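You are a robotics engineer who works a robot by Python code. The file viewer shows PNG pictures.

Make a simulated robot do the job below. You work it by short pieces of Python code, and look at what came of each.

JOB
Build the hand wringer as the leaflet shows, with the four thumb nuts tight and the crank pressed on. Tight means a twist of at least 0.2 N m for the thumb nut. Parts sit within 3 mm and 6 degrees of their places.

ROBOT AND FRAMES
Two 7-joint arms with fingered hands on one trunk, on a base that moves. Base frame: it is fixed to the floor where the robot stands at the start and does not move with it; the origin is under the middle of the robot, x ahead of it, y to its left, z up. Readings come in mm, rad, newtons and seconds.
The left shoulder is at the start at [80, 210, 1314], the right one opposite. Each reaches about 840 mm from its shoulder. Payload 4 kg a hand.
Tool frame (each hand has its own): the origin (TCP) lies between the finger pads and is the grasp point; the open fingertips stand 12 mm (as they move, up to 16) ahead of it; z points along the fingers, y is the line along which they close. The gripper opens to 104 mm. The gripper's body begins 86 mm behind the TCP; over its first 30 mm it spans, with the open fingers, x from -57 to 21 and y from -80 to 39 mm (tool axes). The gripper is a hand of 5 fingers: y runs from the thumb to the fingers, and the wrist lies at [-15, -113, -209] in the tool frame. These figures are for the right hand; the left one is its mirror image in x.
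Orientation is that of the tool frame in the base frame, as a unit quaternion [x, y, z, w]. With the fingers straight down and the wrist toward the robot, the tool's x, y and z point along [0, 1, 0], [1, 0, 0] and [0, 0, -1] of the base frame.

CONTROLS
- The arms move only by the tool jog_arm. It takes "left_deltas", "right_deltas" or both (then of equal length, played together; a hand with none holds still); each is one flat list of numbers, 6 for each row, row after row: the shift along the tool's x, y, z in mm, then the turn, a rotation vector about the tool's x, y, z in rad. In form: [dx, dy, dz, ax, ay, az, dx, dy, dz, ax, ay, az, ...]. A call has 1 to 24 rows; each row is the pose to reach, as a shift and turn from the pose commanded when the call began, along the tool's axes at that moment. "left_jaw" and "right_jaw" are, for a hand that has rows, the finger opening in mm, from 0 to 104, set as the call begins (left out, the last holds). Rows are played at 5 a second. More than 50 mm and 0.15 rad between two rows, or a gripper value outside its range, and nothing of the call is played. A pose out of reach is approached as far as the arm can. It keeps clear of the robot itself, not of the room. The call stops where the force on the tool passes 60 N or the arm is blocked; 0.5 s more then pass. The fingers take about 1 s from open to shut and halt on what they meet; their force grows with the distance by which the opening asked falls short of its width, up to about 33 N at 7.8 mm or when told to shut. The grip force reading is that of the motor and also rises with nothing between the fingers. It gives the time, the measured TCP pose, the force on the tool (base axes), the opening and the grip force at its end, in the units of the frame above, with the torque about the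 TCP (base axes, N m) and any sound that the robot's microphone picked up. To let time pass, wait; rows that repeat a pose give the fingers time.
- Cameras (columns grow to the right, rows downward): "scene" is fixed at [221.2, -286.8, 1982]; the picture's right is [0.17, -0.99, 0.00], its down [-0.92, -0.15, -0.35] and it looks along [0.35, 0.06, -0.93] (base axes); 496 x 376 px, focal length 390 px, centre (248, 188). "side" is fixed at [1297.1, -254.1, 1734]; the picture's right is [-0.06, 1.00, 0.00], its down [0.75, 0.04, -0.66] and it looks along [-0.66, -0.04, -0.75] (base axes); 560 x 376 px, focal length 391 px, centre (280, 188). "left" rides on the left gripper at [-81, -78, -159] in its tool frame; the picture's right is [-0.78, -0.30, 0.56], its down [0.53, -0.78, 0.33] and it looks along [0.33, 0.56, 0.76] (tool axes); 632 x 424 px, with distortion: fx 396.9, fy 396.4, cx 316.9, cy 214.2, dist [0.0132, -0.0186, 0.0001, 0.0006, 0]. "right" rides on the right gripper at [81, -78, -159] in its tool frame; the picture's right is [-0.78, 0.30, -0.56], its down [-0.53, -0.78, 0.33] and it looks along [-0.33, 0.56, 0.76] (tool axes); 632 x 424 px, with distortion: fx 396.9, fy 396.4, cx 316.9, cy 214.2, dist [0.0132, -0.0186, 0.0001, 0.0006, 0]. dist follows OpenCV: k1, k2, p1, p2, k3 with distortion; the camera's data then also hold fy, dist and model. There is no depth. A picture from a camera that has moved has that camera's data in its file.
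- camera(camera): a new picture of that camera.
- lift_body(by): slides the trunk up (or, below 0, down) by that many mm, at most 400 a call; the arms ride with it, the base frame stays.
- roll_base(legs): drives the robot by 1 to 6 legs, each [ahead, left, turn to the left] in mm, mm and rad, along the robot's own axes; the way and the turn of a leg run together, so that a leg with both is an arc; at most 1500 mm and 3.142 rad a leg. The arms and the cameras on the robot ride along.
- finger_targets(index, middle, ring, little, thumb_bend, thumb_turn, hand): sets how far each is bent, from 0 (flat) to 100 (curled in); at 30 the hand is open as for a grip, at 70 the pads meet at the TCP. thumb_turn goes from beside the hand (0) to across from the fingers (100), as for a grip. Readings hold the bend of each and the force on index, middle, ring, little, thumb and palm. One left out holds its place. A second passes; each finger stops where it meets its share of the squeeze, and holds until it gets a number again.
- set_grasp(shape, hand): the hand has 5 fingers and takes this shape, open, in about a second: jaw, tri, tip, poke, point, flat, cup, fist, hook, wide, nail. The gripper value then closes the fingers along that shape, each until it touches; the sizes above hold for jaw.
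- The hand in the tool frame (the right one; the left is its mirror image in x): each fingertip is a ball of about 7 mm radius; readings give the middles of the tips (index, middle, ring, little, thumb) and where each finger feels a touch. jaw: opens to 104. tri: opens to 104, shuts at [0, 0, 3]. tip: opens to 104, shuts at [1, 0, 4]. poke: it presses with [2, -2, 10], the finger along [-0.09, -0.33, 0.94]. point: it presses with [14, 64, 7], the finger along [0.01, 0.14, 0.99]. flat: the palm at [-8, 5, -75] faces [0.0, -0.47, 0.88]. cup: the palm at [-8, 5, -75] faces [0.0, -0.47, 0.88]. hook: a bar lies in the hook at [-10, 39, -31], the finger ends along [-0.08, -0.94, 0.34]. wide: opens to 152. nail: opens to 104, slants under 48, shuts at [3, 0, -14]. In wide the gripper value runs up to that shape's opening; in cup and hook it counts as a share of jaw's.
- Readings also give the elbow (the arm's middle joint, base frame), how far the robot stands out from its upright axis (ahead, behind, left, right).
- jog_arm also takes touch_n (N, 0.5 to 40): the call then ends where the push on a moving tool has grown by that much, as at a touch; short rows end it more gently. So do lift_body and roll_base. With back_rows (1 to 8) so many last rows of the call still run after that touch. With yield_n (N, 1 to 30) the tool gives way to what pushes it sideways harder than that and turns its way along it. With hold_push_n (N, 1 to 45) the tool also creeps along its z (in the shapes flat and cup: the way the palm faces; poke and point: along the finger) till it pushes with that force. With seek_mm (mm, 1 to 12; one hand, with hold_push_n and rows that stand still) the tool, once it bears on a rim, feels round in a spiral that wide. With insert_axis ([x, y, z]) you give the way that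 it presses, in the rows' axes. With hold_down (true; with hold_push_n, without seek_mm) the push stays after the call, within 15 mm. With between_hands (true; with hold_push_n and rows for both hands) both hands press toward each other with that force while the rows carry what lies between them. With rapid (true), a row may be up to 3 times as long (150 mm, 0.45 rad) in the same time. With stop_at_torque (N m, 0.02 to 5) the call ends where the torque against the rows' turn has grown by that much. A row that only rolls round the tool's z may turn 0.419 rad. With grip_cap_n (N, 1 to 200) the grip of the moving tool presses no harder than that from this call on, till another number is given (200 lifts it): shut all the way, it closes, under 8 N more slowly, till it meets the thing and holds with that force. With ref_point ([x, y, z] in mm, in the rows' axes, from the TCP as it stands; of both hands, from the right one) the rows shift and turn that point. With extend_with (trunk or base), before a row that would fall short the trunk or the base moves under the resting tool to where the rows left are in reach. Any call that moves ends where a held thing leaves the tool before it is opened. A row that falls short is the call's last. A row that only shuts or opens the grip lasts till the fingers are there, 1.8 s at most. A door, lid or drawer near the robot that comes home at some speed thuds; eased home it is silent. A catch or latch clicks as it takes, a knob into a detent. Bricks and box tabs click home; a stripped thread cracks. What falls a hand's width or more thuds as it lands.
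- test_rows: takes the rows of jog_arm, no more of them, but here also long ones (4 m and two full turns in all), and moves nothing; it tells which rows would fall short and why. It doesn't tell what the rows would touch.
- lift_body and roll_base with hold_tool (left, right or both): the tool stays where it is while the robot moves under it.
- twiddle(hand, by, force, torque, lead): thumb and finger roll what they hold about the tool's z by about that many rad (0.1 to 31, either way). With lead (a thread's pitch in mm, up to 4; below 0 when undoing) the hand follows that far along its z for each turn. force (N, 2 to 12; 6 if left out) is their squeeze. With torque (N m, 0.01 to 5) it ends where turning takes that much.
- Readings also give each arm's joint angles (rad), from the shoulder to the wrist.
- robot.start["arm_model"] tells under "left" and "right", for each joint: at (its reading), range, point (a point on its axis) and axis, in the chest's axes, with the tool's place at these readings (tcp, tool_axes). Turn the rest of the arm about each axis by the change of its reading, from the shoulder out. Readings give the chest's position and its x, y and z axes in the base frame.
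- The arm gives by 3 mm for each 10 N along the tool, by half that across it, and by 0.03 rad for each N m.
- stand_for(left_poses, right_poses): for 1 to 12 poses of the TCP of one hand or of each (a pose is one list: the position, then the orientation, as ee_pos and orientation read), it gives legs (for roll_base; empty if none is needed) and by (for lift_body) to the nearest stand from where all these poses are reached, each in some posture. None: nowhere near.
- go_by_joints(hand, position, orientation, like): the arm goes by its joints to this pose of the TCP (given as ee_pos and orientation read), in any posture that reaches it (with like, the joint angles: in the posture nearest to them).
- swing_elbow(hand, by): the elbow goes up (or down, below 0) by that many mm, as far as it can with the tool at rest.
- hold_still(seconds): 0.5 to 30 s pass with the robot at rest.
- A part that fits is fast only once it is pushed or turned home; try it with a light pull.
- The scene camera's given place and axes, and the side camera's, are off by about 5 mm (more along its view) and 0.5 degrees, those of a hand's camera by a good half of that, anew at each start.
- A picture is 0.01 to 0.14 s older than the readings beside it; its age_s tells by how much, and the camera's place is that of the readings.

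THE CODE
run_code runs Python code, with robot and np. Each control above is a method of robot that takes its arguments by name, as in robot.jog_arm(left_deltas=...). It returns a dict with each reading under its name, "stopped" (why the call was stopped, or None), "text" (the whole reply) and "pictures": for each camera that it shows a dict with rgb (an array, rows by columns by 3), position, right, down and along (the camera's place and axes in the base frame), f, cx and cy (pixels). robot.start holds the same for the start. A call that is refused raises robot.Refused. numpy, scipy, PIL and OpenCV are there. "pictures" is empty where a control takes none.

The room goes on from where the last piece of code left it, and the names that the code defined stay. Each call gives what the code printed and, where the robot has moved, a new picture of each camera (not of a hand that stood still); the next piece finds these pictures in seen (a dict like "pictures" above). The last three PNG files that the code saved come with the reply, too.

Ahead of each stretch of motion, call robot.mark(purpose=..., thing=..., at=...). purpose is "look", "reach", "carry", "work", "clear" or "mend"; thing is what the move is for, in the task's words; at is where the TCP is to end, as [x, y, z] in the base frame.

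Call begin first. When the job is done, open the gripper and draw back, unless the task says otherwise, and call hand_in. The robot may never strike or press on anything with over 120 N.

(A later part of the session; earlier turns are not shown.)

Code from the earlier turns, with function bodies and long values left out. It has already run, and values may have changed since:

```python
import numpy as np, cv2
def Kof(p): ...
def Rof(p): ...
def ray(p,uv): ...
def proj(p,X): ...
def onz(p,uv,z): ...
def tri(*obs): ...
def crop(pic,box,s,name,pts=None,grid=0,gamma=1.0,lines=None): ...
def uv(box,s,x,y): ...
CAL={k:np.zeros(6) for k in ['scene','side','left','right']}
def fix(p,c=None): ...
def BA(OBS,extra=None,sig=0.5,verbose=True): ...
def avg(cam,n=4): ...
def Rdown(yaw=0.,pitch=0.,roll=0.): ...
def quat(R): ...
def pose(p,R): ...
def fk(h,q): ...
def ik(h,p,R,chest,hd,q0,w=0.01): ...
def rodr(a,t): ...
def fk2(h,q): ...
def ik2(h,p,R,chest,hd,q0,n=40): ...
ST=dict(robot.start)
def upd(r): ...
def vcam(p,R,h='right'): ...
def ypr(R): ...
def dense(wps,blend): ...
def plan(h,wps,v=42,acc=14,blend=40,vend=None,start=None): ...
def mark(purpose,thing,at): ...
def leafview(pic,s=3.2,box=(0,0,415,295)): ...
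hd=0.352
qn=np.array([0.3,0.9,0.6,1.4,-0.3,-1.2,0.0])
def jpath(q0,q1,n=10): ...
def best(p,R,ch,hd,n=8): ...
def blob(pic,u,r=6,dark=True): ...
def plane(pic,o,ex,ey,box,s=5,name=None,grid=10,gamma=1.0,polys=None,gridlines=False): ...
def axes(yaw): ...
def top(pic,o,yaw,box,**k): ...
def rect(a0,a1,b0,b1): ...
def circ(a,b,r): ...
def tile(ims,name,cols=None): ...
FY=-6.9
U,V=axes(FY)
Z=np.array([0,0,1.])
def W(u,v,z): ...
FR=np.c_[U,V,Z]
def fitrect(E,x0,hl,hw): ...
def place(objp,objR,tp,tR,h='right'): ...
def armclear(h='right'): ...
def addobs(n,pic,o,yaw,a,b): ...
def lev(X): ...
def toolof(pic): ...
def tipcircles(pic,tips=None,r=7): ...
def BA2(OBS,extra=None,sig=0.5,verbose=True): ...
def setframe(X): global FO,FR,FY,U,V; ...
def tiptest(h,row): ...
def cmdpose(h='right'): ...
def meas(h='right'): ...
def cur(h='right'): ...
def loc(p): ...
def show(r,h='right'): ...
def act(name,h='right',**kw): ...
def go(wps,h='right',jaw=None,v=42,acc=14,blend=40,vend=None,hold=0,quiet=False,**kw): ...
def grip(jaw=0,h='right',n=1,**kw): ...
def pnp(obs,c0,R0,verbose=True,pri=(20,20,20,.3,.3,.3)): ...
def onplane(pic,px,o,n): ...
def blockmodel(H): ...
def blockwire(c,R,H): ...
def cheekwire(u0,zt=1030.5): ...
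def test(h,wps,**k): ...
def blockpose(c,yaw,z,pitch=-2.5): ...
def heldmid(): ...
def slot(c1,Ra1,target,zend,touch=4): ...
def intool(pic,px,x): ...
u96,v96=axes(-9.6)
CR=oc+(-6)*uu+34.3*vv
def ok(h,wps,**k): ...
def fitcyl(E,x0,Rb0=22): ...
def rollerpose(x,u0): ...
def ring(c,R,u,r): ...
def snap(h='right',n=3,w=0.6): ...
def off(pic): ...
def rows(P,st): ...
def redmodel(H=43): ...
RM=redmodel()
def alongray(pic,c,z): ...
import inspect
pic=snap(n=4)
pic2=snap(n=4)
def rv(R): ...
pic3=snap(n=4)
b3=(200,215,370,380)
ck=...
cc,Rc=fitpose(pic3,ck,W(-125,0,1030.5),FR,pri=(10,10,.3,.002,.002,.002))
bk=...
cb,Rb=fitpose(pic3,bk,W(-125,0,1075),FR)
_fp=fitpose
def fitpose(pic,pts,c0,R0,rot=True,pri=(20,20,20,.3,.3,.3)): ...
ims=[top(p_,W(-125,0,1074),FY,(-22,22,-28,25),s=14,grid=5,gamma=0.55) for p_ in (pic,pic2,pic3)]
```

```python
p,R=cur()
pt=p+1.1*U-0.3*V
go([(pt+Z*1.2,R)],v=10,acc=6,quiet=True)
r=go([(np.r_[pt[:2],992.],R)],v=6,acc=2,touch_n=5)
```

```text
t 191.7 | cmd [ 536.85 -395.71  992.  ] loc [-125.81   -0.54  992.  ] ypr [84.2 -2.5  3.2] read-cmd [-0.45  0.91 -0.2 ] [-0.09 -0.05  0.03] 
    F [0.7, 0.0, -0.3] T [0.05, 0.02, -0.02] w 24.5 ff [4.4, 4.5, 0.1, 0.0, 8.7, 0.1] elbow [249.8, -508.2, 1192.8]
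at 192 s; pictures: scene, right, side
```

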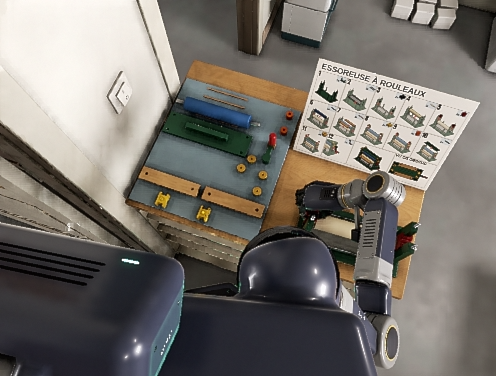

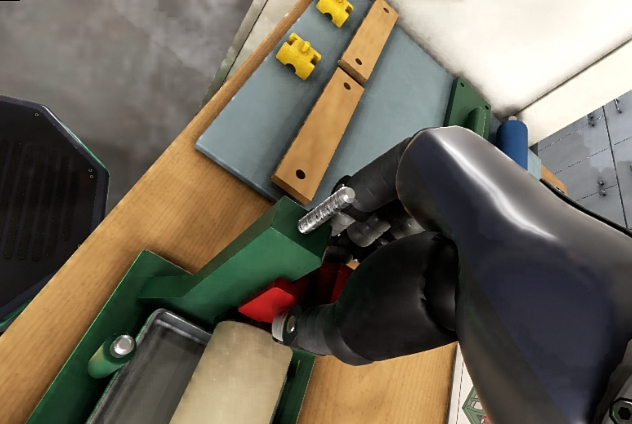

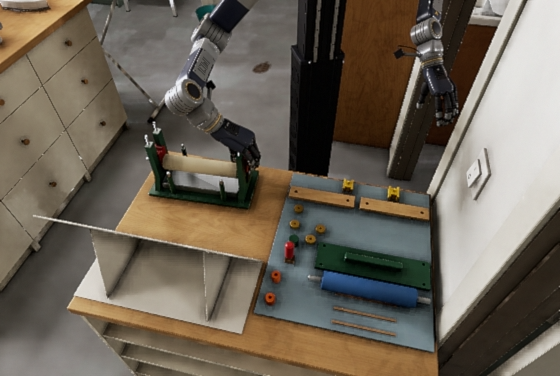

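```python
p,R=cur()
mark('clear','red bearing block',[p[0],p[1],1110])
grip(44)
pic=snap(n=3)
crop(pic,(200,215,370,380),6,'a.png',gamma=0.6,lines=None)
im=top(pic,W(-125,0,986),FY,(-45,45,-55,55),s=8,grid=10,gamma=0.6); tile([im],'c.png')
print(ST['right_fingertips'],ST['right_shape'])
```

```text
t 193.4 | cmd [ 536.85 -395.71  992.  ] loc [-125.81   -0.54  992.  ] ypr [84.2 -2.5  3.2] read-cmd [-0.35  0.81 -0.4 ] [-0.09 -0.05  0.03] 
    F [0.1, 0.9, -0.3] T [0.0, -0.03, -0.04] w 47.3 ff [0.0, 0.0, 0.1, 0.0, 0.0, 0.1] elbow [251.4, -502.8, 1192.7]
    tips [[6.4, 29.0, 4.3], [-11.1, 28.0, 4.3], [-27.3, 40.4, 1.5], [-42.8, 44.3, -12.6], [0.1, -30.5, 3.2]] [53.0, 53.0, 45.0, 44.0, 51.0, 100.0]
    pic-cmd [-1.87  0.6   0.94] [-0.09 -0.05  0.21]
[[6.4, 29.0, 4.3], [-11.1, 28.0, 4.3], [-27.3, 40.4, 1.5], [-42.8, 44.3, -12.6], [0.1, -30.5, 3.2]] jaw
at 193 s; pictures: scene, right, side, a.png, c.png
```

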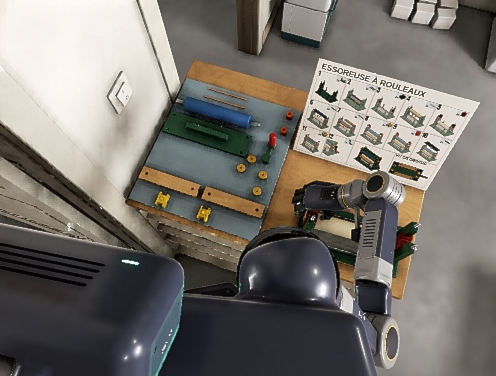

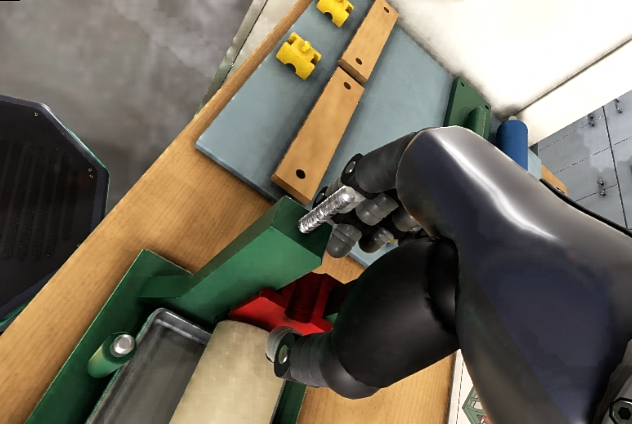

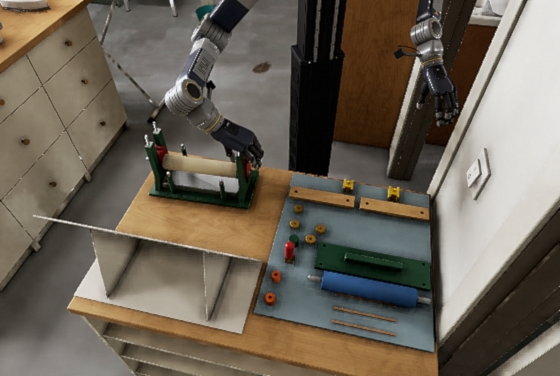

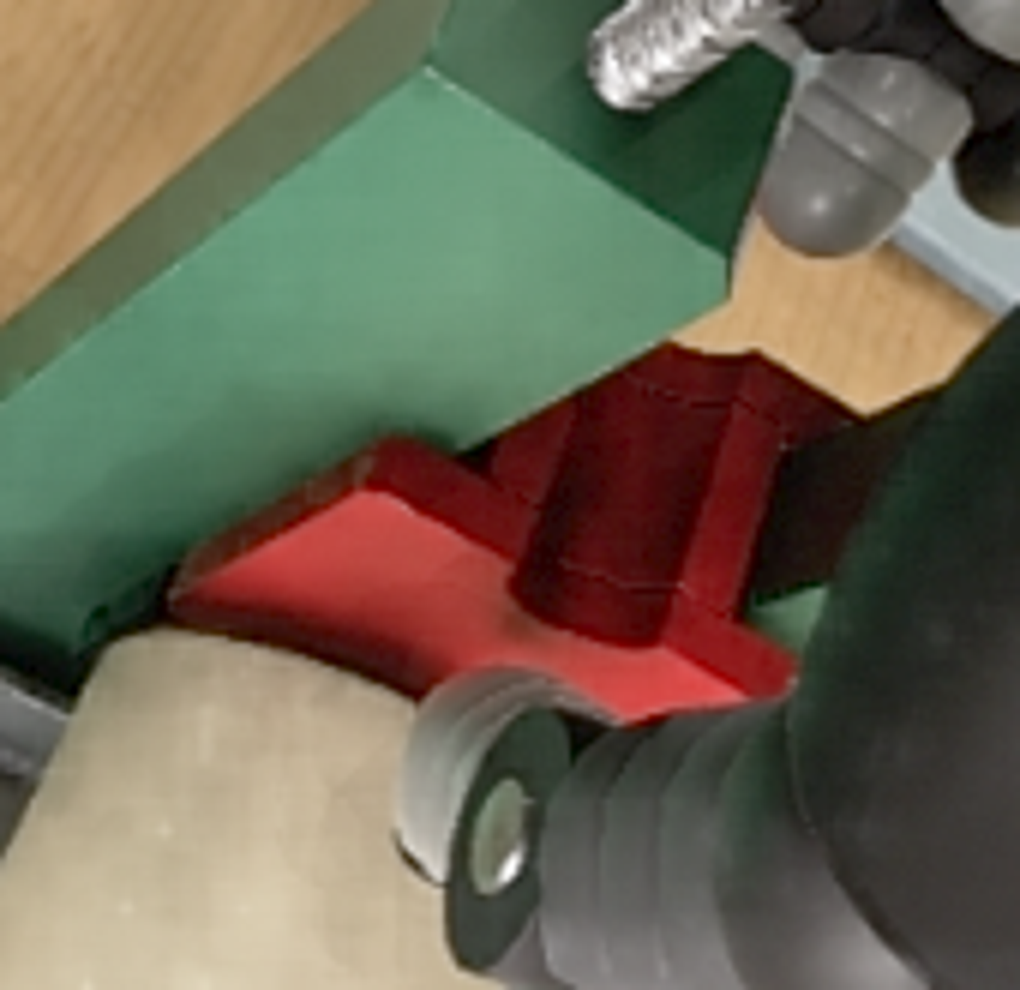

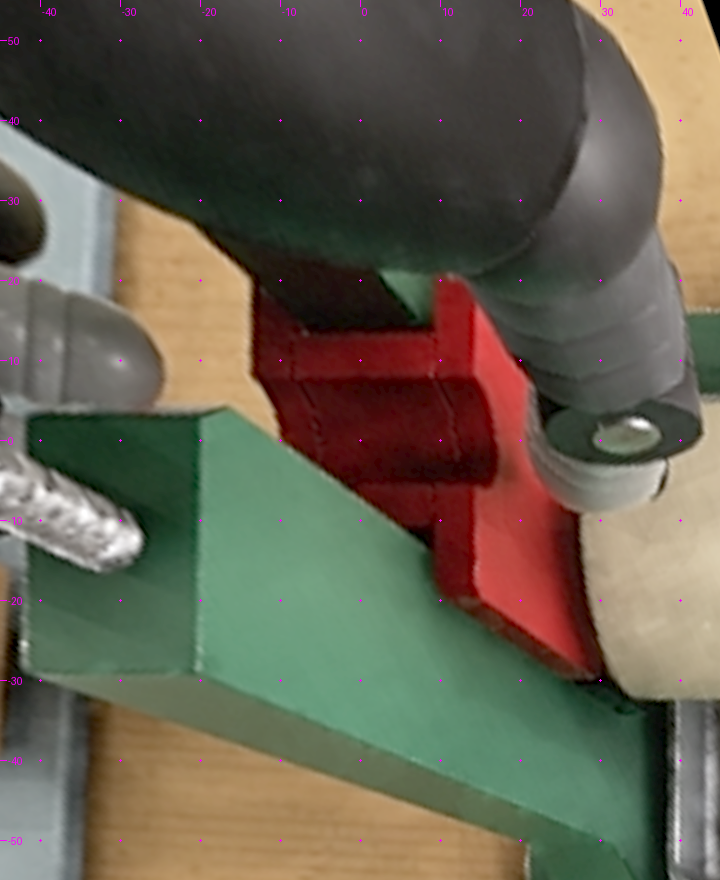

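```python
BC=CR-69.4*v96+1.5*u96; print(CR,BC)
sc=avg('scene',4); sd=avg('side',4)
bw=[ [np.r_[BC[:2],894]+u96*a+v96*b for a,b in rect(-109,109,-21.7,21.7)] ]
ims=[top(p_,np.r_[BC[:2],894],-9.6,(-170,170,-130,60),s=3.5,grid=20,polys=[rect(-109,109,-21.7,21.7)]) for p_ in (sc,sd)]
tile(ims,'a.png',cols=1)
p,R=cur()
RB=Rdown(-9.6,2)
up=(np.r_[p[:2],1105],R,15)
for zz in (1100,1050,1000,950,897):
    print(zz,ok('right',[up,([575,-330,1112],Rdown(35)),([680,-215,max(zz,1040)],Rdown(0)),(np.r_[BC[:2],zz],RB)]))
print(robot.stand_for(right_poses=[list(np.r_[BC[:2],897])+list(quat(RB))]))
```

```text
[924.82 -80.05 894.  ] [856.14 -69.95 894.  ]
1100 (21, 'right hand would fall short: row 14, 15, 16, 17, 18, 19, 20, 21 (row 14: joint 1 at its end (1 is at the shoulder); short by 11.0 mm and 0.035 rad; another posture of the arm reaches the last pose; with extend_with the robot looks for a place from which the rows are in reach)')
1050 (21, 'every row is in reach')
1000 (21, 'every row is in reach')
950 (21, 'every row is in reach')
897 (22, 'right hand would fall short: row 22 (row 22: joint 4 at its end (1 is at the shoulder); short by 8.0 mm and 0.0 rad; the last pose is in reach with the trunk moved by -150.0 mm; with extend_with the robot looks for a place from which the rows are in reach)')
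{'stopped': None, 'text': 'legs: [[75.0, 75.0, 0.0]]\nby: -200.0', 'legs': [[75.0, 75.0, 0.0]], 'by': -200.0, 'pictures': {}}
at 193 s; pictures: scene, side, a.png
```

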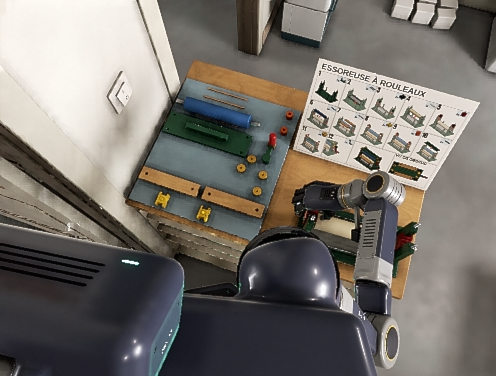

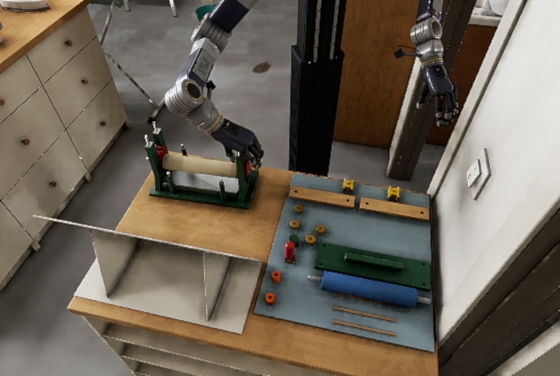

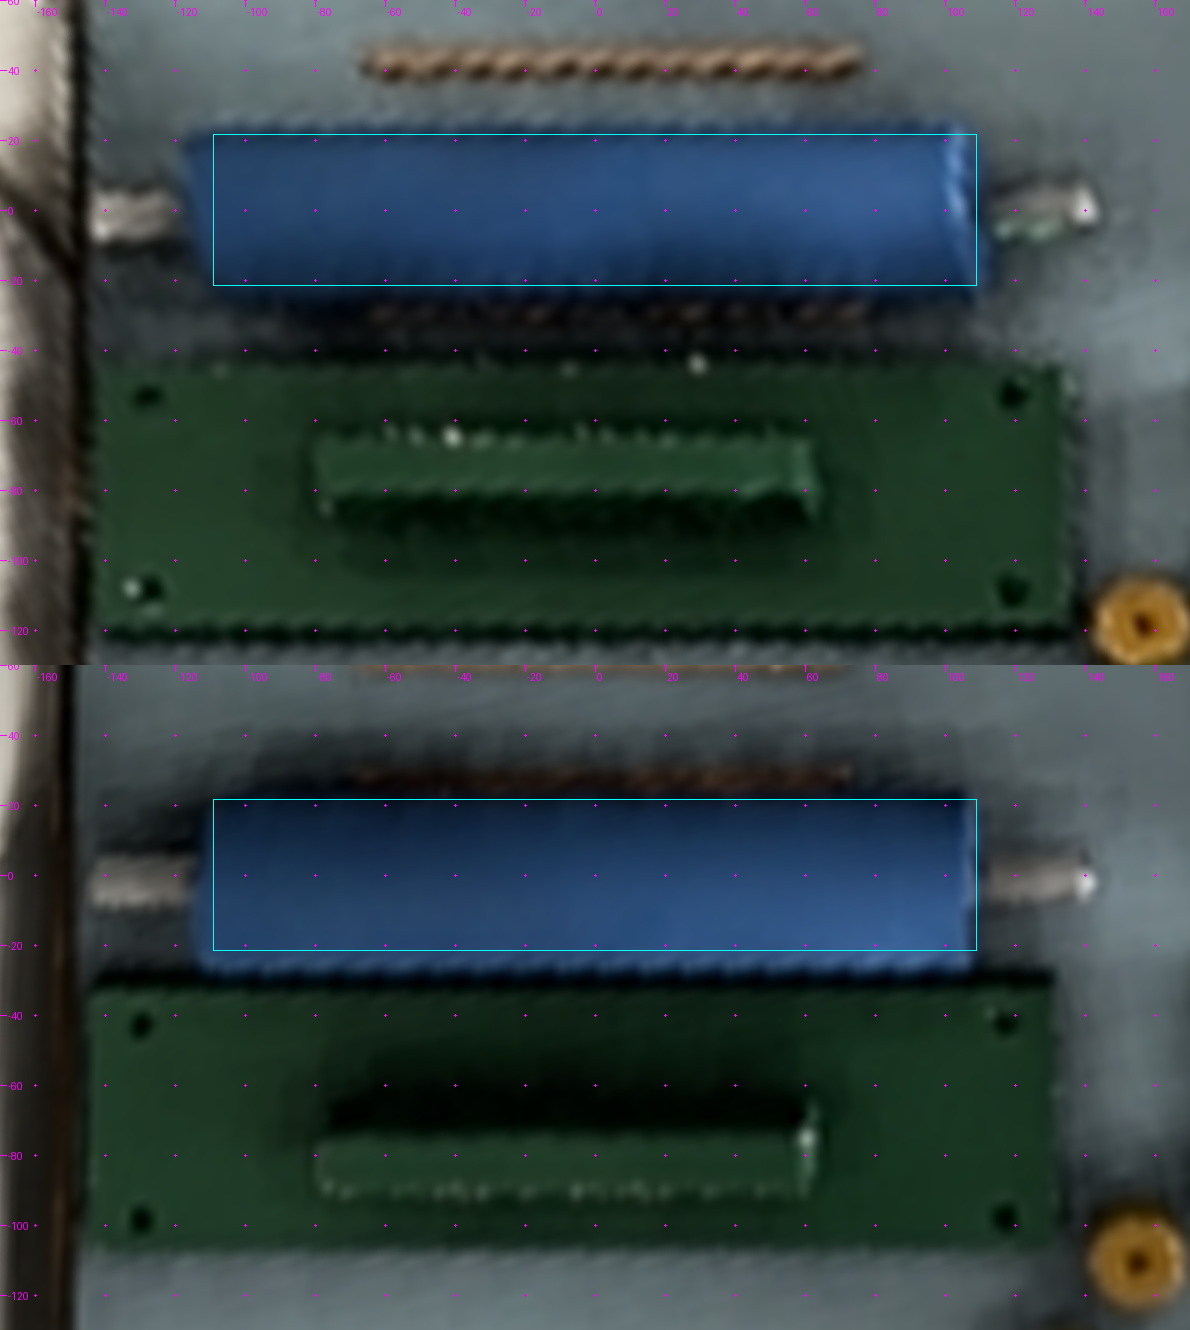

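```python
BC=BC-2.5*u96-1.0*v96
p,R=cur()
go([(np.r_[p[:2],1085],R)],vend=20,quiet=True)
mark('reach','blue roller',[BC[0],BC[1],897])
wps=[(np.r_[p[:2]+[5,8],1112],Rdown(80,-2),15),([580,-325,1112],Rdown(35)),([690,-210,1060],Rdown(0)),(np.r_[BC[:2],1050],RB)]
print(ok('right',wps))
go(wps,jaw=56)
act('set_grasp',shape='tri')
act('lift_body',by=-80)
pic=snap(n=3)
im=top(pic,np.r_[BC[:2],894],-9.6,(-170,170,-110,90),s=4,grid=20,polys=[rect(-109,109,-21.7,21.7)]); tile([im],'a.png')
print(armclear())
```

```text
(18, 'right hand would fall short: row 12, 13, 14, 15, 16, 17, 18 (row 12: joint 1 at its end (1 is at the shoulder); short by 37.0 mm and 0.087 rad; another posture of the arm reaches the last pose; with extend_with the robot looks for a place from which the rows are in reach)')
t 198.2 | cmd [ 672.6  -227.66 1068.94] loc [-308.45  114.82 1068.94] ypr [ 5.7  0.1 -0. ] read-cmd [ 1.4  -0.64 -1.84] [-0.08  0.01 -0.12] 
    F [0.0, 0.3, 0.2] T [-0.01, 0.0, 0.02] w 54.6 ff [0.0, 0.1, 0.0, 0.0, 0.1, 0.0] elbow [370.7, -455.0, 1165.5]
   > right hand out of reach, approached as far as the arm can: row 12 (row 12: joint 1 at its end (1 is at the shoulder); short by 38.0 mm and 0.087 rad)
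Traceback (most recent call last):
  File "code110", line 8, in <module>
    act('set_grasp',shape='tri')
    ~~~^^^^^^^^^^^^^^^^^^^^^^^^^
Refused: no such shape or hand
at 198 s; pictures: scene, right, side
```

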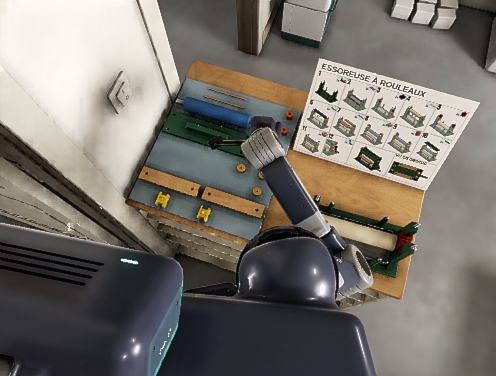

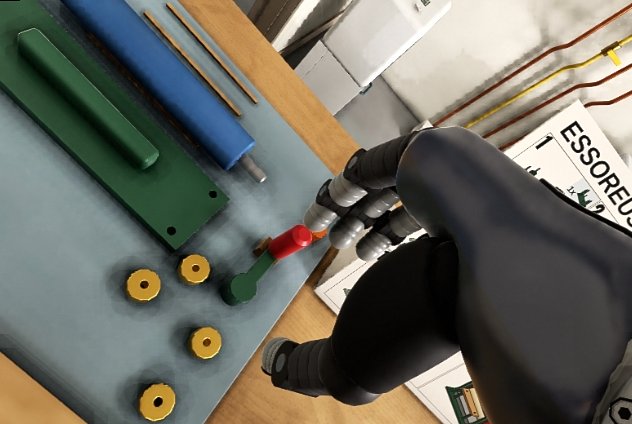

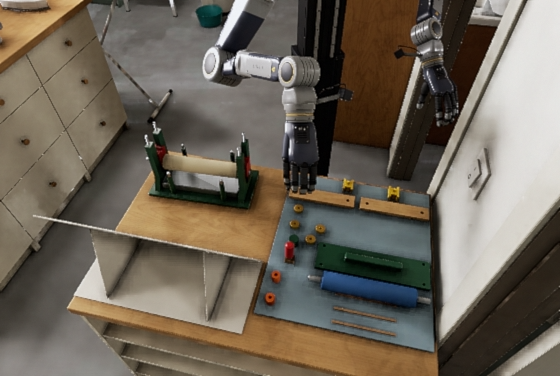

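```python
PN1=snap(n=4)
print(ST['right_joint angles'])
def sgo(wps,h='right',**k):
    kk={a:k[a] for a in ('v','acc','blend','vend') if a in k}
    n,t=ok(h,wps,**kk)
    if 'every row' not in t: raise RuntimeError(t)
    return go(wps,h=h,**k)
for wps in ([([720,-185,1020],Rdown(0)),(np.r_[BC[:2],1030],RB)],[([700,-205,1020],Rdown(0)),(np.r_[BC[:2],1020],RB)],[([730,-220,1040],Rdown(0)),(np.r_[BC[:2],1040],RB)],[(np.r_[BC[:2],1000],RB)]):
    print(ok('right',wps))
crop(PN1,(100,100,360,424),4,'a.png',gamma=0.8)
```

```text
pic-cmd [ 0.81 -0.68 -0.33] [0.07 0.09 0.03]
[-1.854, -0.541, 1.63, 1.916, 0.185, -1.379, 0.642]
(9, 'right hand would fall short: row 1, 2, 3, 4, 5, 6, 7, 8, 9 (row 1: joint 1 at its end (1 is at the shoulder); short by 9.0 mm and 0.017 rad; another posture of the arm reaches the last pose; with extend_with the robot looks for a place from which the rows are in reach)')
(9, 'right hand would fall short: row 1, 2, 3, 4, 5, 6, 7, 8, 9 (row 1: joint 1 at its end (1 is at the shoulder); short by 6.0 mm and 0.017 rad; another posture of the arm reaches the last pose; with extend_with the robot looks for a place from which the rows are in reach)')
(9, 'right hand would fall short: row 1, 2, 3, 4, 5, 6, 7, 8, 9 (row 1: joint 1 at its end (1 is at the shoulder); short by 9.0 mm and 0.017 rad; another posture of the arm reaches the last pose; with extend_with the robot looks for a place from which the rows are in reach)')
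(9, 'right hand would fall short: row 1, 2, 3, 4, 5, 6, 7, 8, 9 (row 1: joint 1 at its end (1 is at the shoulder); short by 10.0 mm and 0.017 rad; another posture of the arm reaches the last pose; with extend_with the robot looks for a place from which the rows are in reach)')
at 198 s; pictures: scene, side, a.png
```

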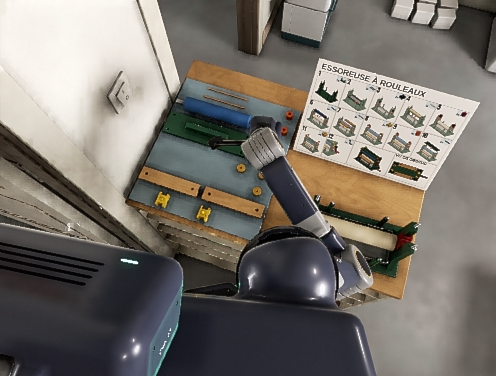

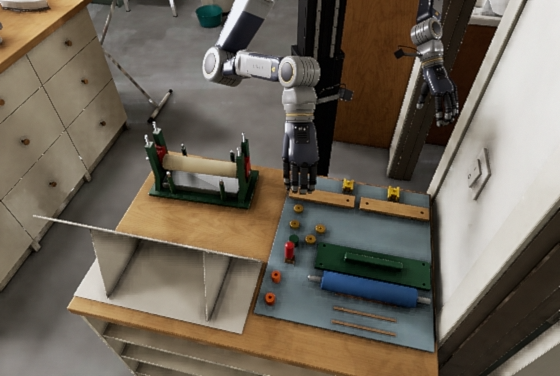

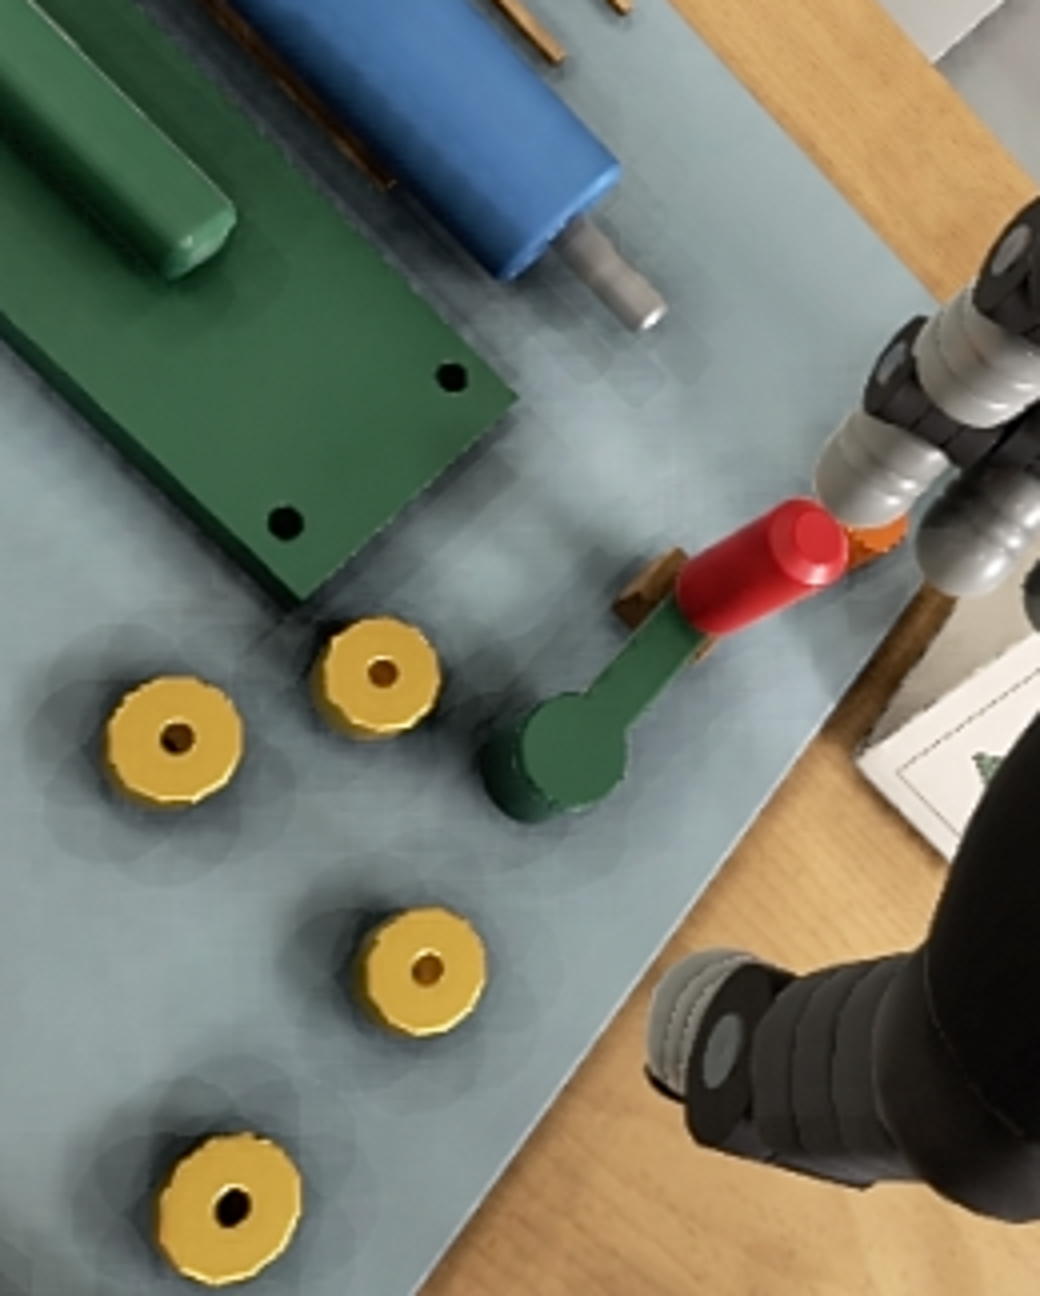

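```python
am=robot.start['arm_model']['right']
print(am)
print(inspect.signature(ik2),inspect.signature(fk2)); print(qn,hd if 'hd' in globals() else None)
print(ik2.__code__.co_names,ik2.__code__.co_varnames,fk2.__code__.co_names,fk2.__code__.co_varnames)
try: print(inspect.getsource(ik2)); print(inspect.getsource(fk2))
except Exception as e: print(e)
```

```text
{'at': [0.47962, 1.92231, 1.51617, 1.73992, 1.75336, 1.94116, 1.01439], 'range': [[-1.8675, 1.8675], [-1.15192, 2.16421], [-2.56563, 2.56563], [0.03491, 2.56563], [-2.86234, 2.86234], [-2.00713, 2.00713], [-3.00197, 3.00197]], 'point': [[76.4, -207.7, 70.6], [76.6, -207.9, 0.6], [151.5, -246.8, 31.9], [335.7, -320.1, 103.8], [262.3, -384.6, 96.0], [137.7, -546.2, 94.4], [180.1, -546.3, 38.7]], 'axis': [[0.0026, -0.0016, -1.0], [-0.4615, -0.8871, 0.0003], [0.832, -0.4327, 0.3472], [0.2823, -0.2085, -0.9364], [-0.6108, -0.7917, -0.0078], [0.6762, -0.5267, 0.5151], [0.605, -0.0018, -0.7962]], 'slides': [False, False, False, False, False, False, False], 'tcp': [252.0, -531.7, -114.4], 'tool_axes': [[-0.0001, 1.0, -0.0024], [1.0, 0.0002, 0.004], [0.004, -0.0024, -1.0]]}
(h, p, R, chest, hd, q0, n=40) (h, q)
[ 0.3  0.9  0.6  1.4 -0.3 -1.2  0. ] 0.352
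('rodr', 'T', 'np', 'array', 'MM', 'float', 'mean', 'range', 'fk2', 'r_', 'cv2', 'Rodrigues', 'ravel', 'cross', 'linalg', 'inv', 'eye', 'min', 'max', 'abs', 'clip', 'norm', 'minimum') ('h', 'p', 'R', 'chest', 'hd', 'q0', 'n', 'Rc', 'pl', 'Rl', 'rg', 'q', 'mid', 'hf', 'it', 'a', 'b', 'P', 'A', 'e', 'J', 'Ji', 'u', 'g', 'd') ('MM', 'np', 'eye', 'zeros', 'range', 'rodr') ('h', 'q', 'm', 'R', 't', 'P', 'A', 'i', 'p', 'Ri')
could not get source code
at 198 s; pictures: none, as the robot has not moved
```

```python
def chest(): return np.array(ST['chest position']),np.array(ST['chest axes']).T
def fkw(q,h='right',ch=None):
    c,C=chest(); c=c if ch is None else ch
    a,b,P,A=fk2(h,np.array(q)); return a,b,P,c,C
q0=np.array(ST['right_joint angles']); a,b,P,c,C=fkw(q0)
print(a,b); 
def fkb(q,h='right',dz=0):
    a,b,P,c,C=fkw(q,h); c=c+[0,0,dz]
    if np.shape(a)==(3,3): a,b=b,a
    return c+C@a,C@b,P@C.T+c
print(fkb(q0)[0],ypr(fkb(q0)[1]),fkb(q0)[2].round())
hdn=ST['robot x, y, heading'][2]
for qi in (qn,[-0.8,0.6,0.5,1.2,0,-1.2,0.5],[0.3,0.7,-0.6,1.2,0.5,-1.2,0.5]):
    s=ik2('right',np.r_[BC[:2],1050],RB,c,hdn,np.array(qi)); print(s)
```

```text
[ 464.96 -251.92 -353.99] [[ 0.25  0.97 -0.  ]
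 [ 0.97 -0.25 -0.  ]
 [-0.   -0.   -1.  ]]
[ 670.84 -227.26 1069.17] [ 5.7  0.  -0.1] [[ 291. -319. 1494.]
 [ 291. -319. 1424.]
 [ 319. -357. 1347.]
 [ 367. -455. 1167.]
 [ 421. -388. 1213.]
 [ 560. -253. 1278.]
 [ 602. -249. 1223.]]
(array([-0.31,  0.94,  0.43,  0.72, -0.68, -1.1 ,  0.63]), np.float64(1.6077746776921858e-13), array([[ 291.46, -319.14, 1494.1 ],
       [ 291.76, -319.2 , 1424.1 ],
       [ 349.  , -274.58, 1370.85],
       [ 468.94, -170.74, 1231.91],
       [ 559.56, -141.11, 1254.67],
       [ 748.46,  -64.38, 1263.05],
       [ 788.11,  -71.08, 1205.75]]), np.float64(0.686662322954622))
(array([-0.31,  0.94,  0.44,  0.72, -0.69, -1.1 ,  0.63]), np.float64(1.6077746776921858e-13), array([[ 291.46, -319.14, 1494.1 ],
       [ 291.76, -319.2 , 1424.1 ],
       [ 348.88, -274.28, 1370.97],
       [ 468.45, -169.58, 1232.36],
       [ 559.28, -140.44, 1254.93],
       [ 748.46,  -64.38, 1263.05],
       [ 788.11,  -71.08, 1205.75]]), np.float64(0.6866607133677683))
(array([ 0.08,  0.97, -0.67,  0.72,  0.05, -1.2 ,  0.96]), np.float64(4.721768995590352e-13), array([[ 291.46, -319.14, 1494.1 ],
       [ 291.75, -319.23, 1424.1 ],
       [ 363.48, -298.73, 1373.73],
       [ 525.67, -265.35, 1243.15],
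       [ 592.36, -195.81, 1261.18],
       [ 748.46,  -64.4 , 1263.05],
       [ 788.11,  -71.08, 1205.75]]), np.float64(0.6867265812001524))
at 198 s; pictures: none, as the robot has not moved
```

```python
def jpath(q0,q1,n=9,h='right'):
    for s in np.linspace(0,1,n):
        p_,R_,P_=fkb(q0+(q1-q0)*s,h); print(round(s,2),p_.round(),ypr(R_),'elbow',P_[3].round(),'cam',(p_+R_@[81,-78,-159]).round())
for qi in ([0.3,0.7,-0.6,1.2,0.5,-1.2,0.5],qn):
    q1=ik2('right',np.r_[BC[:2],1050],RB,c,hdn,np.array(qi))[0]; print(q1); jpath(q0,q1)
# nearer end pose
for tp in ([740,-170,1070],[780,-130,1060]):
  for qi in ([0.3,0.7,-0.6,1.2,0.5,-1.2,0.5],[-1,0.5,0.9,1.2,-0.5,-1.2,0.5]):
    q1=ik2('right',np.array(tp,float),Rdown(-3),c,hdn,np.array(qi))[0]; print(tp,q1); jpath(q0,q1,5)
```

```text
[ 0.08  0.97 -0.67  0.72  0.05 -1.2   0.96]
0.0 [ 671. -227. 1069.] [ 5.7  0.  -0.1] elbow [ 367. -455. 1167.] cam [ 585. -154. 1228.]
0.12 [ 593. -207.  964.] [ 0.8 16.2  3.5] elbow [ 315. -426. 1144.] cam [ 561. -137. 1143.]
0.25 [ 520. -143.  906.] [-2.5 28.5  8.1] elbow [ 284. -380. 1130.] cam [ 530.  -88. 1093.]
0.38 [480. -57. 893.] [-4.  35.7 13.2] elbow [ 278. -325. 1124.] cam [ 512.  -21. 1081.]
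0.5 [484.  24. 910.] [-3.6 37.2 17.6] elbow [ 299. -272. 1127.] cam [ 520.   47. 1100.]
0.62 [533.  80. 942.] [-1.9 33.  19.6] elbow [ 343. -233. 1141.] cam [ 555.   96. 1135.]
0.75 [620.  91. 975.] [-0.7 24.4 17.3] elbow [ 403. -217. 1165.] cam [ 615.  116. 1169.]
0.88 [ 734.   45. 1009.] [-2.6 13.8 10.4] elbow [ 468. -228. 1199.] cam [ 699.   95. 1193.]
1.0 [ 856.  -69. 1049.] [-9.7  2.  -0. ] elbow [ 525. -266. 1243.] cam [ 798.   23. 1211.]
[-0.31  0.94  0.43  0.72 -0.68 -1.1   0.63]
0.0 [ 671. -227. 1069.] [ 5.7  0.  -0.1] elbow [ 367. -455. 1167.] cam [ 585. -154. 1228.]
0.12 [ 635. -243.  982.] [-2.   9.9 -0.4] elbow [ 319. -424. 1144.] cam [ 588. -159. 1152.]
0.25 [ 594. -225.  917.] [-6.9 17.9 -0.3] elbow [ 287. -379. 1129.] cam [ 579. -141. 1092.]
0.38 [ 568. -180.  878.] [-9.3 23.4  0.7] elbow [ 274. -325. 1124.] cam [ 573. -101. 1056.]
0.5 [ 570. -122.  867.] [-10.   25.7   2.6] elbow [ 282. -269. 1128.] cam [ 582.  -50. 1048.]
0.62 [605. -67. 882.] [-9.6 24.4  4.5] elbow [ 310. -220. 1141.] cam [ 611.   -0. 1065.]
0.75 [671. -32. 919.] [-8.8 19.6  5.4] elbow [ 355. -185. 1163.] cam [ 661.   34. 1102.]
0.88 [759. -30. 976.] [-8.4 11.8  4.1] elbow [ 410. -167. 1193.] cam [ 726.   44. 1153.]
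1.0 [ 856.  -69. 1049.] [-9.7  2.  -0. ] elbow [ 469. -172. 1232.] cam [ 798.   23. 1211.]
[740, -170, 1070] [ 0.51  0.48 -0.74  1.6  -0.06 -1.44  0.66]
0.0 [ 671. -227. 1069.] [ 5.7  0.  -0.1] elbow [ 367. -455. 1167.] cam [ 585. -154. 1228.]
0.25 [ 554. -205.  960.] [-0.3 19.3  4.2] elbow [ 279. -414. 1139.] cam [ 533. -137. 1141.]
0.5 [ 537. -108.  965.] [-2.3 23.7 13.2] elbow [ 271. -338. 1125.] cam [ 532.  -70. 1156.]
0.75 [ 629.  -75. 1025.] [-0.8 13.5 14.6] elbow [ 337. -302. 1127.] cam [ 591.  -39. 1213.]
1.0 [ 740. -172. 1070.] [-3.1  0.  -0. ] elbow [ 415. -352. 1152.] cam [ 666.  -86. 1229.]
[740, -170, 1070] [-0.75  0.58  1.    1.6  -0.55 -1.25  0.07]
0.0 [ 671. -227. 1069.] [ 5.7  0.  -0.1] elbow [ 367. -455. 1167.] cam [ 585. -154. 1228.]
0.25 [ 635. -240. 1001.] [ 1.1  6.8 -1.1] elbow [ 301. -401. 1135.] cam [ 575. -157. 1167.]
0.5 [ 624. -212.  975.] [-0.8  9.7 -0.1] elbow [ 273. -321. 1124.] cam [ 575. -130. 1145.]
0.75 [ 660. -175.  998.] [-1.6  7.4  1.1] elbow [ 289. -237. 1135.] cam [ 606.  -96. 1167.]
1.0 [ 740. -172. 1070.] [-3.1  0.  -0. ] elbow [ 347. -174. 1167.] cam [ 666.  -86. 1229.]
[780, -130, 1060] [ 0.37  0.64 -0.73  1.35 -0.02 -1.36  0.77]
0.0 [ 671. -227. 1069.] [ 5.7  0.  -0.1] elbow [ 367. -455. 1167.] cam [ 585. -154. 1228.]
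0.25 [ 546. -183.  945.] [-0.8 21.8  6. ] elbow [ 281. -404. 1136.] cam [ 533. -121. 1129.]
0.5 [528. -63. 951.] [-2.4 27.1 15.8] elbow [ 283. -319. 1124.] cam [ 533.  -33. 1143.]
0.75 [ 635.  -18. 1014.] [ 0.2 15.8 16.7] elbow [ 364. -280. 1135.] cam [ 603.   10. 1204.]
1.0 [ 780. -132. 1060.] [-3.1  0.  -0. ] elbow [ 458. -336. 1174.] cam [ 706.  -46. 1219.]
[780, -130, 1060] [-0.65  0.69  0.9   1.35 -0.64 -1.16  0.16]
0.0 [ 671. -227. 1069.] [ 5.7  0.  -0.1] elbow [ 367. -455. 1167.] cam [ 585. -154. 1228.]
0.25 [ 631. -240.  979.] [-1.   8.9 -1. ] elbow [ 297. -394. 1133.] cam [ 580. -155. 1147.]
0.5 [ 618. -195.  941.] [-3.  13.   0.3] elbow [ 272. -303. 1124.] cam [ 582. -113. 1114.]
0.75 [ 670. -140.  968.] [-2.8 10.   2. ] elbow [ 303. -215. 1143.] cam [ 625.  -62. 1140.]
1.0 [ 780. -132. 1060.] [-3.1  0.  -0. ] elbow [ 377. -158. 1186.] cam [ 706.  -46. 1219.]
at 198 s; pictures: none, as the robot has not moved
```

```python
E=(np.r_[BC[:2],1000],RB)
for via in ([[660,-215,1000],[690,-170,990]],[[650,-200,1010],[660,-140,1000]],[[640,-220,1020],[650,-170,990]],[[672,-228,1000],[700,-180,980]],[[620,-180,1030],[640,-120,1000]],[[655,-215,1030],[665,-180,985]],[[630,-200,1020],[660,-170,980]]):
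    print(via,ok('right',[(v_,Rdown(0),25) for v_ in via]+[E]))
```

```text
[[660, -215, 1000], [690, -170, 990]] (10, 'right hand would fall short: row 4, 5, 6, 7, 8, 9, 10 (row 4: joint 1 at its end (1 is at the shoulder); short by 36.0 mm and 0.0 rad; another posture of the arm reaches the last pose; with extend_with the robot looks for a place from which the rows are in reach)')
[[650, -200, 1010], [660, -140, 1000]] (10, 'every row is in reach')
[[640, -220, 1020], [650, -170, 990]] (11, 'every row is in reach')
[[672, -228, 1000], [700, -180, 980]] (10, 'right hand would fall short: row 4, 5, 6, 7, 8, 9, 10 (row 4: joint 1 at its end (1 is at the shoulder); short by 36.0 mm and 0.0 rad; another posture of the arm reaches the last pose; with extend_with the robot looks for a place from which the rows are in reach)')
[[620, -180, 1030], [640, -120, 1000]] (11, 'every row is in reach')
[[655, -215, 1030], [665, -180, 985]] (10, 'right hand would fall short: row 4, 5, 6, 7, 8, 9, 10 (row 4: joint 1 at its end (1 is at the shoulder); short by 38.0 mm and 0.017 rad; another posture of the arm reaches the last pose; with extend_with the robot looks for a place from which the rows are in reach)')
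[[630, -200, 1020], [660, -170, 980]] (11, 'right hand would fall short: row 4 (row 4: joint 1 at its end (1 is at the shoulder); short by 8.0 mm and 0.0 rad; another posture of the arm reaches the last pose; with extend_with the robot looks for a place from which the rows are in reach)')
at 198 s; pictures: scene, side
```

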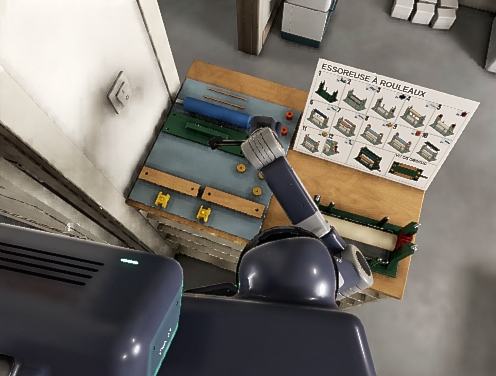

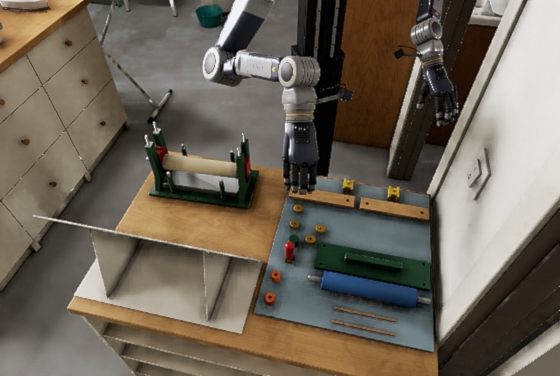

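```python
_act=act
def act(name,h='right',**kw):
    if name in('set_grasp','finger_targets','twiddle','swing_elbow','go_by_joints'): kw.setdefault('hand',h)
    return _act(name,h=h,**kw)
sgo([([648,-200,1010],Rdown(0),25),([656,-135,1000],Rdown(-3),30),(np.r_[BC[:2],1030],RB)])
print(ST['right_joint angles'])
act('set_grasp',shape='tri')
act('lift_body',by=-70)
pic=snap(n=3)
im=top(pic,np.r_[BC[:2],894],-9.6,(-170,170,-110,90),s=4,grid=20,polys=[rect(-109,109,-21.7,21.7)]); tile([im],'a.png')
print(armclear())
```

```text
Traceback (most recent call last):
  File "code116", line 5, in <module>
    sgo([([648,-200,1010],Rdown(0),25),([656,-135,1000],Rdown(-3),30),(np.r_[BC[:2],1030],RB)])
    ~~~^^^^^^^^^^^^^^^^^^^^^^^^^^^^^^^^^^^^^^^^^^^^^^^^^^^^^^^^^^^^^^^^^^^^^^^^^^^^^^^^^^^^^^^^
  File "code111", line 6, in sgo
    if 'every row' not in t: raise RuntimeError(t)
                             ^^^^^^^^^^^^^^^^^^^^^
RuntimeError: right hand would fall short: row 4 (row 4: joint 1 at its end (1 is at the shoulder); short by 33.0 mm and 0.035 rad; another posture of the arm reaches the last pose; with extend_with the robot looks for a place from which the rows are in reach)
at 198 s; pictures: scene, side
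```

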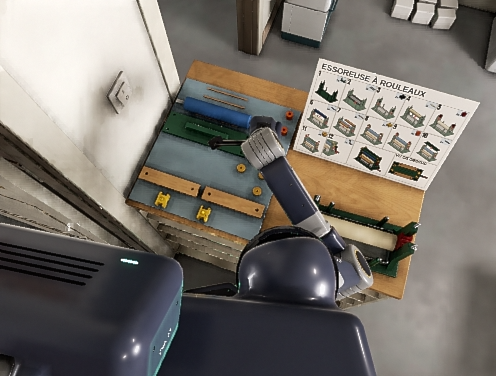

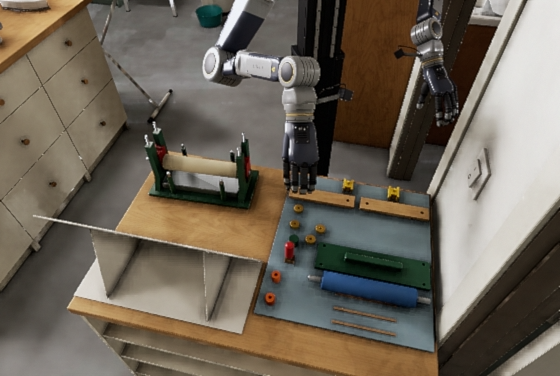

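```python
E=(np.r_[BC[:2],1020],RB)
res={}
for x1 in (610,625,640):
  for z1 in (990,1015):
    s=''
    for y2 in (-150,-120):
      for dx in (5,25):
        n,t=ok('right',[([x1,-195,z1],Rdown(0),25),([x1+dx,y2,z1-10],Rdown(-3),30),E]); s+='+' if 'every' in t else '-'
    print(x1,z1,s)
```

```text
610 990 ++++
610 1015 ++++
625 990 ++++
625 1015 ++++
640 990 -++-
640 1015 +++-
at 198 s; pictures: scene, side
```

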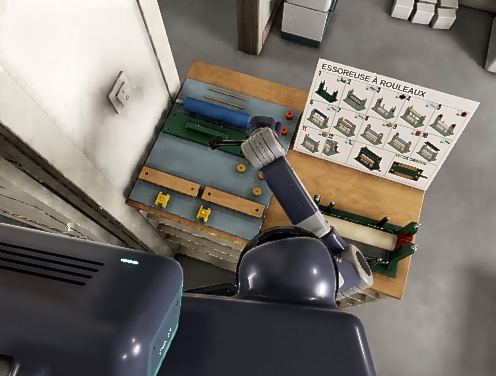

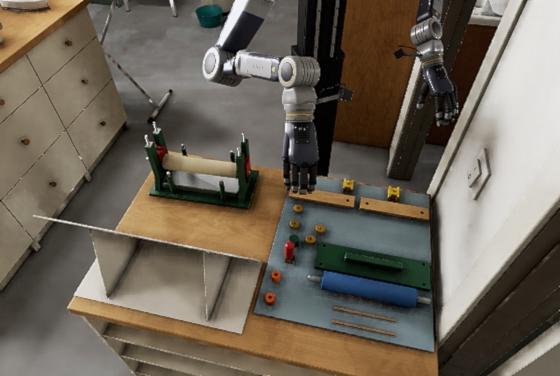

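```python
sgo([([622,-195,1010],Rdown(0),25),([635,-135,1000],Rdown(-3),30),E])
print(ST['right_joint angles'])
assert np.linalg.norm(cur()[0]-E[0])<3
act('set_grasp',shape='tri')
act('lift_body',by=-60)
pic=snap(n=3)
im=top(pic,np.r_[BC[:2],894],-9.6,(-170,170,-110,90),s=4,grid=20,polys=[rect(-109,109,-21.7,21.7)]); tile([im],'a.png')
print(armclear())
```

```text
t 201.1 | cmd [ 855.57  -67.32 1020.  ] loc [-488.92  277.98 1020.  ] ypr [-9.6  2.   0. ] read-cmd [0.53 0.92 1.3 ] [-0.01 -0.05  0.11] 
    F [-0.2, 0.2, 0.0] T [0.01, 0.01, -0.03] w 54.6 ff [0.0, 0.0, 0.0, 0.0, 0.0, 0.1] elbow [455.4, -134.1, 1252.0]
[-0.447, 1.004, 0.927, 0.674, -1.052, -0.923, 0.559]
t 202.0 | cmd [ 855.57  -67.32 1020.  ] loc [-488.92  277.98 1020.  ] ypr [-9.6  2.   0. ] read-cmd [-0.57  0.72  0.6 ] [-0.01 -0.05  0.11] 
    F [-0.8, 0.3, 0.3] T [0.01, 0.0, 0.01] w 103.4 ff [0.1, 0.1, 0.1, 0.1, 0.1, 0.1] elbow [455.4, -134.1, 1252.0]
t 203.3 | cmd [855.34 -67.41 960.95] loc [-488.8   277.76  960.95] ypr [-9.6  2.   0. ] read-cmd [-0.74  0.91  1.25] [-0.01 -0.05  0.08] 
    F [-0.3, -0.5, 0.2] T [-0.02, 0.01, -0.01] w 103.9 ff [0.0, 0.1, 0.1, 0.1, 0.1, 0.0] elbow [452.8, -131.5, 1196.7]
    pic-cmd [0.25 1.44 1.68] [ 0.22 -0.11  0.08]
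(array([ 452., -129., 1196.]), array([ 745.,  -65., 1176.]), 302)
at 203 s; pictures: scene, right, left, side, a.png
```

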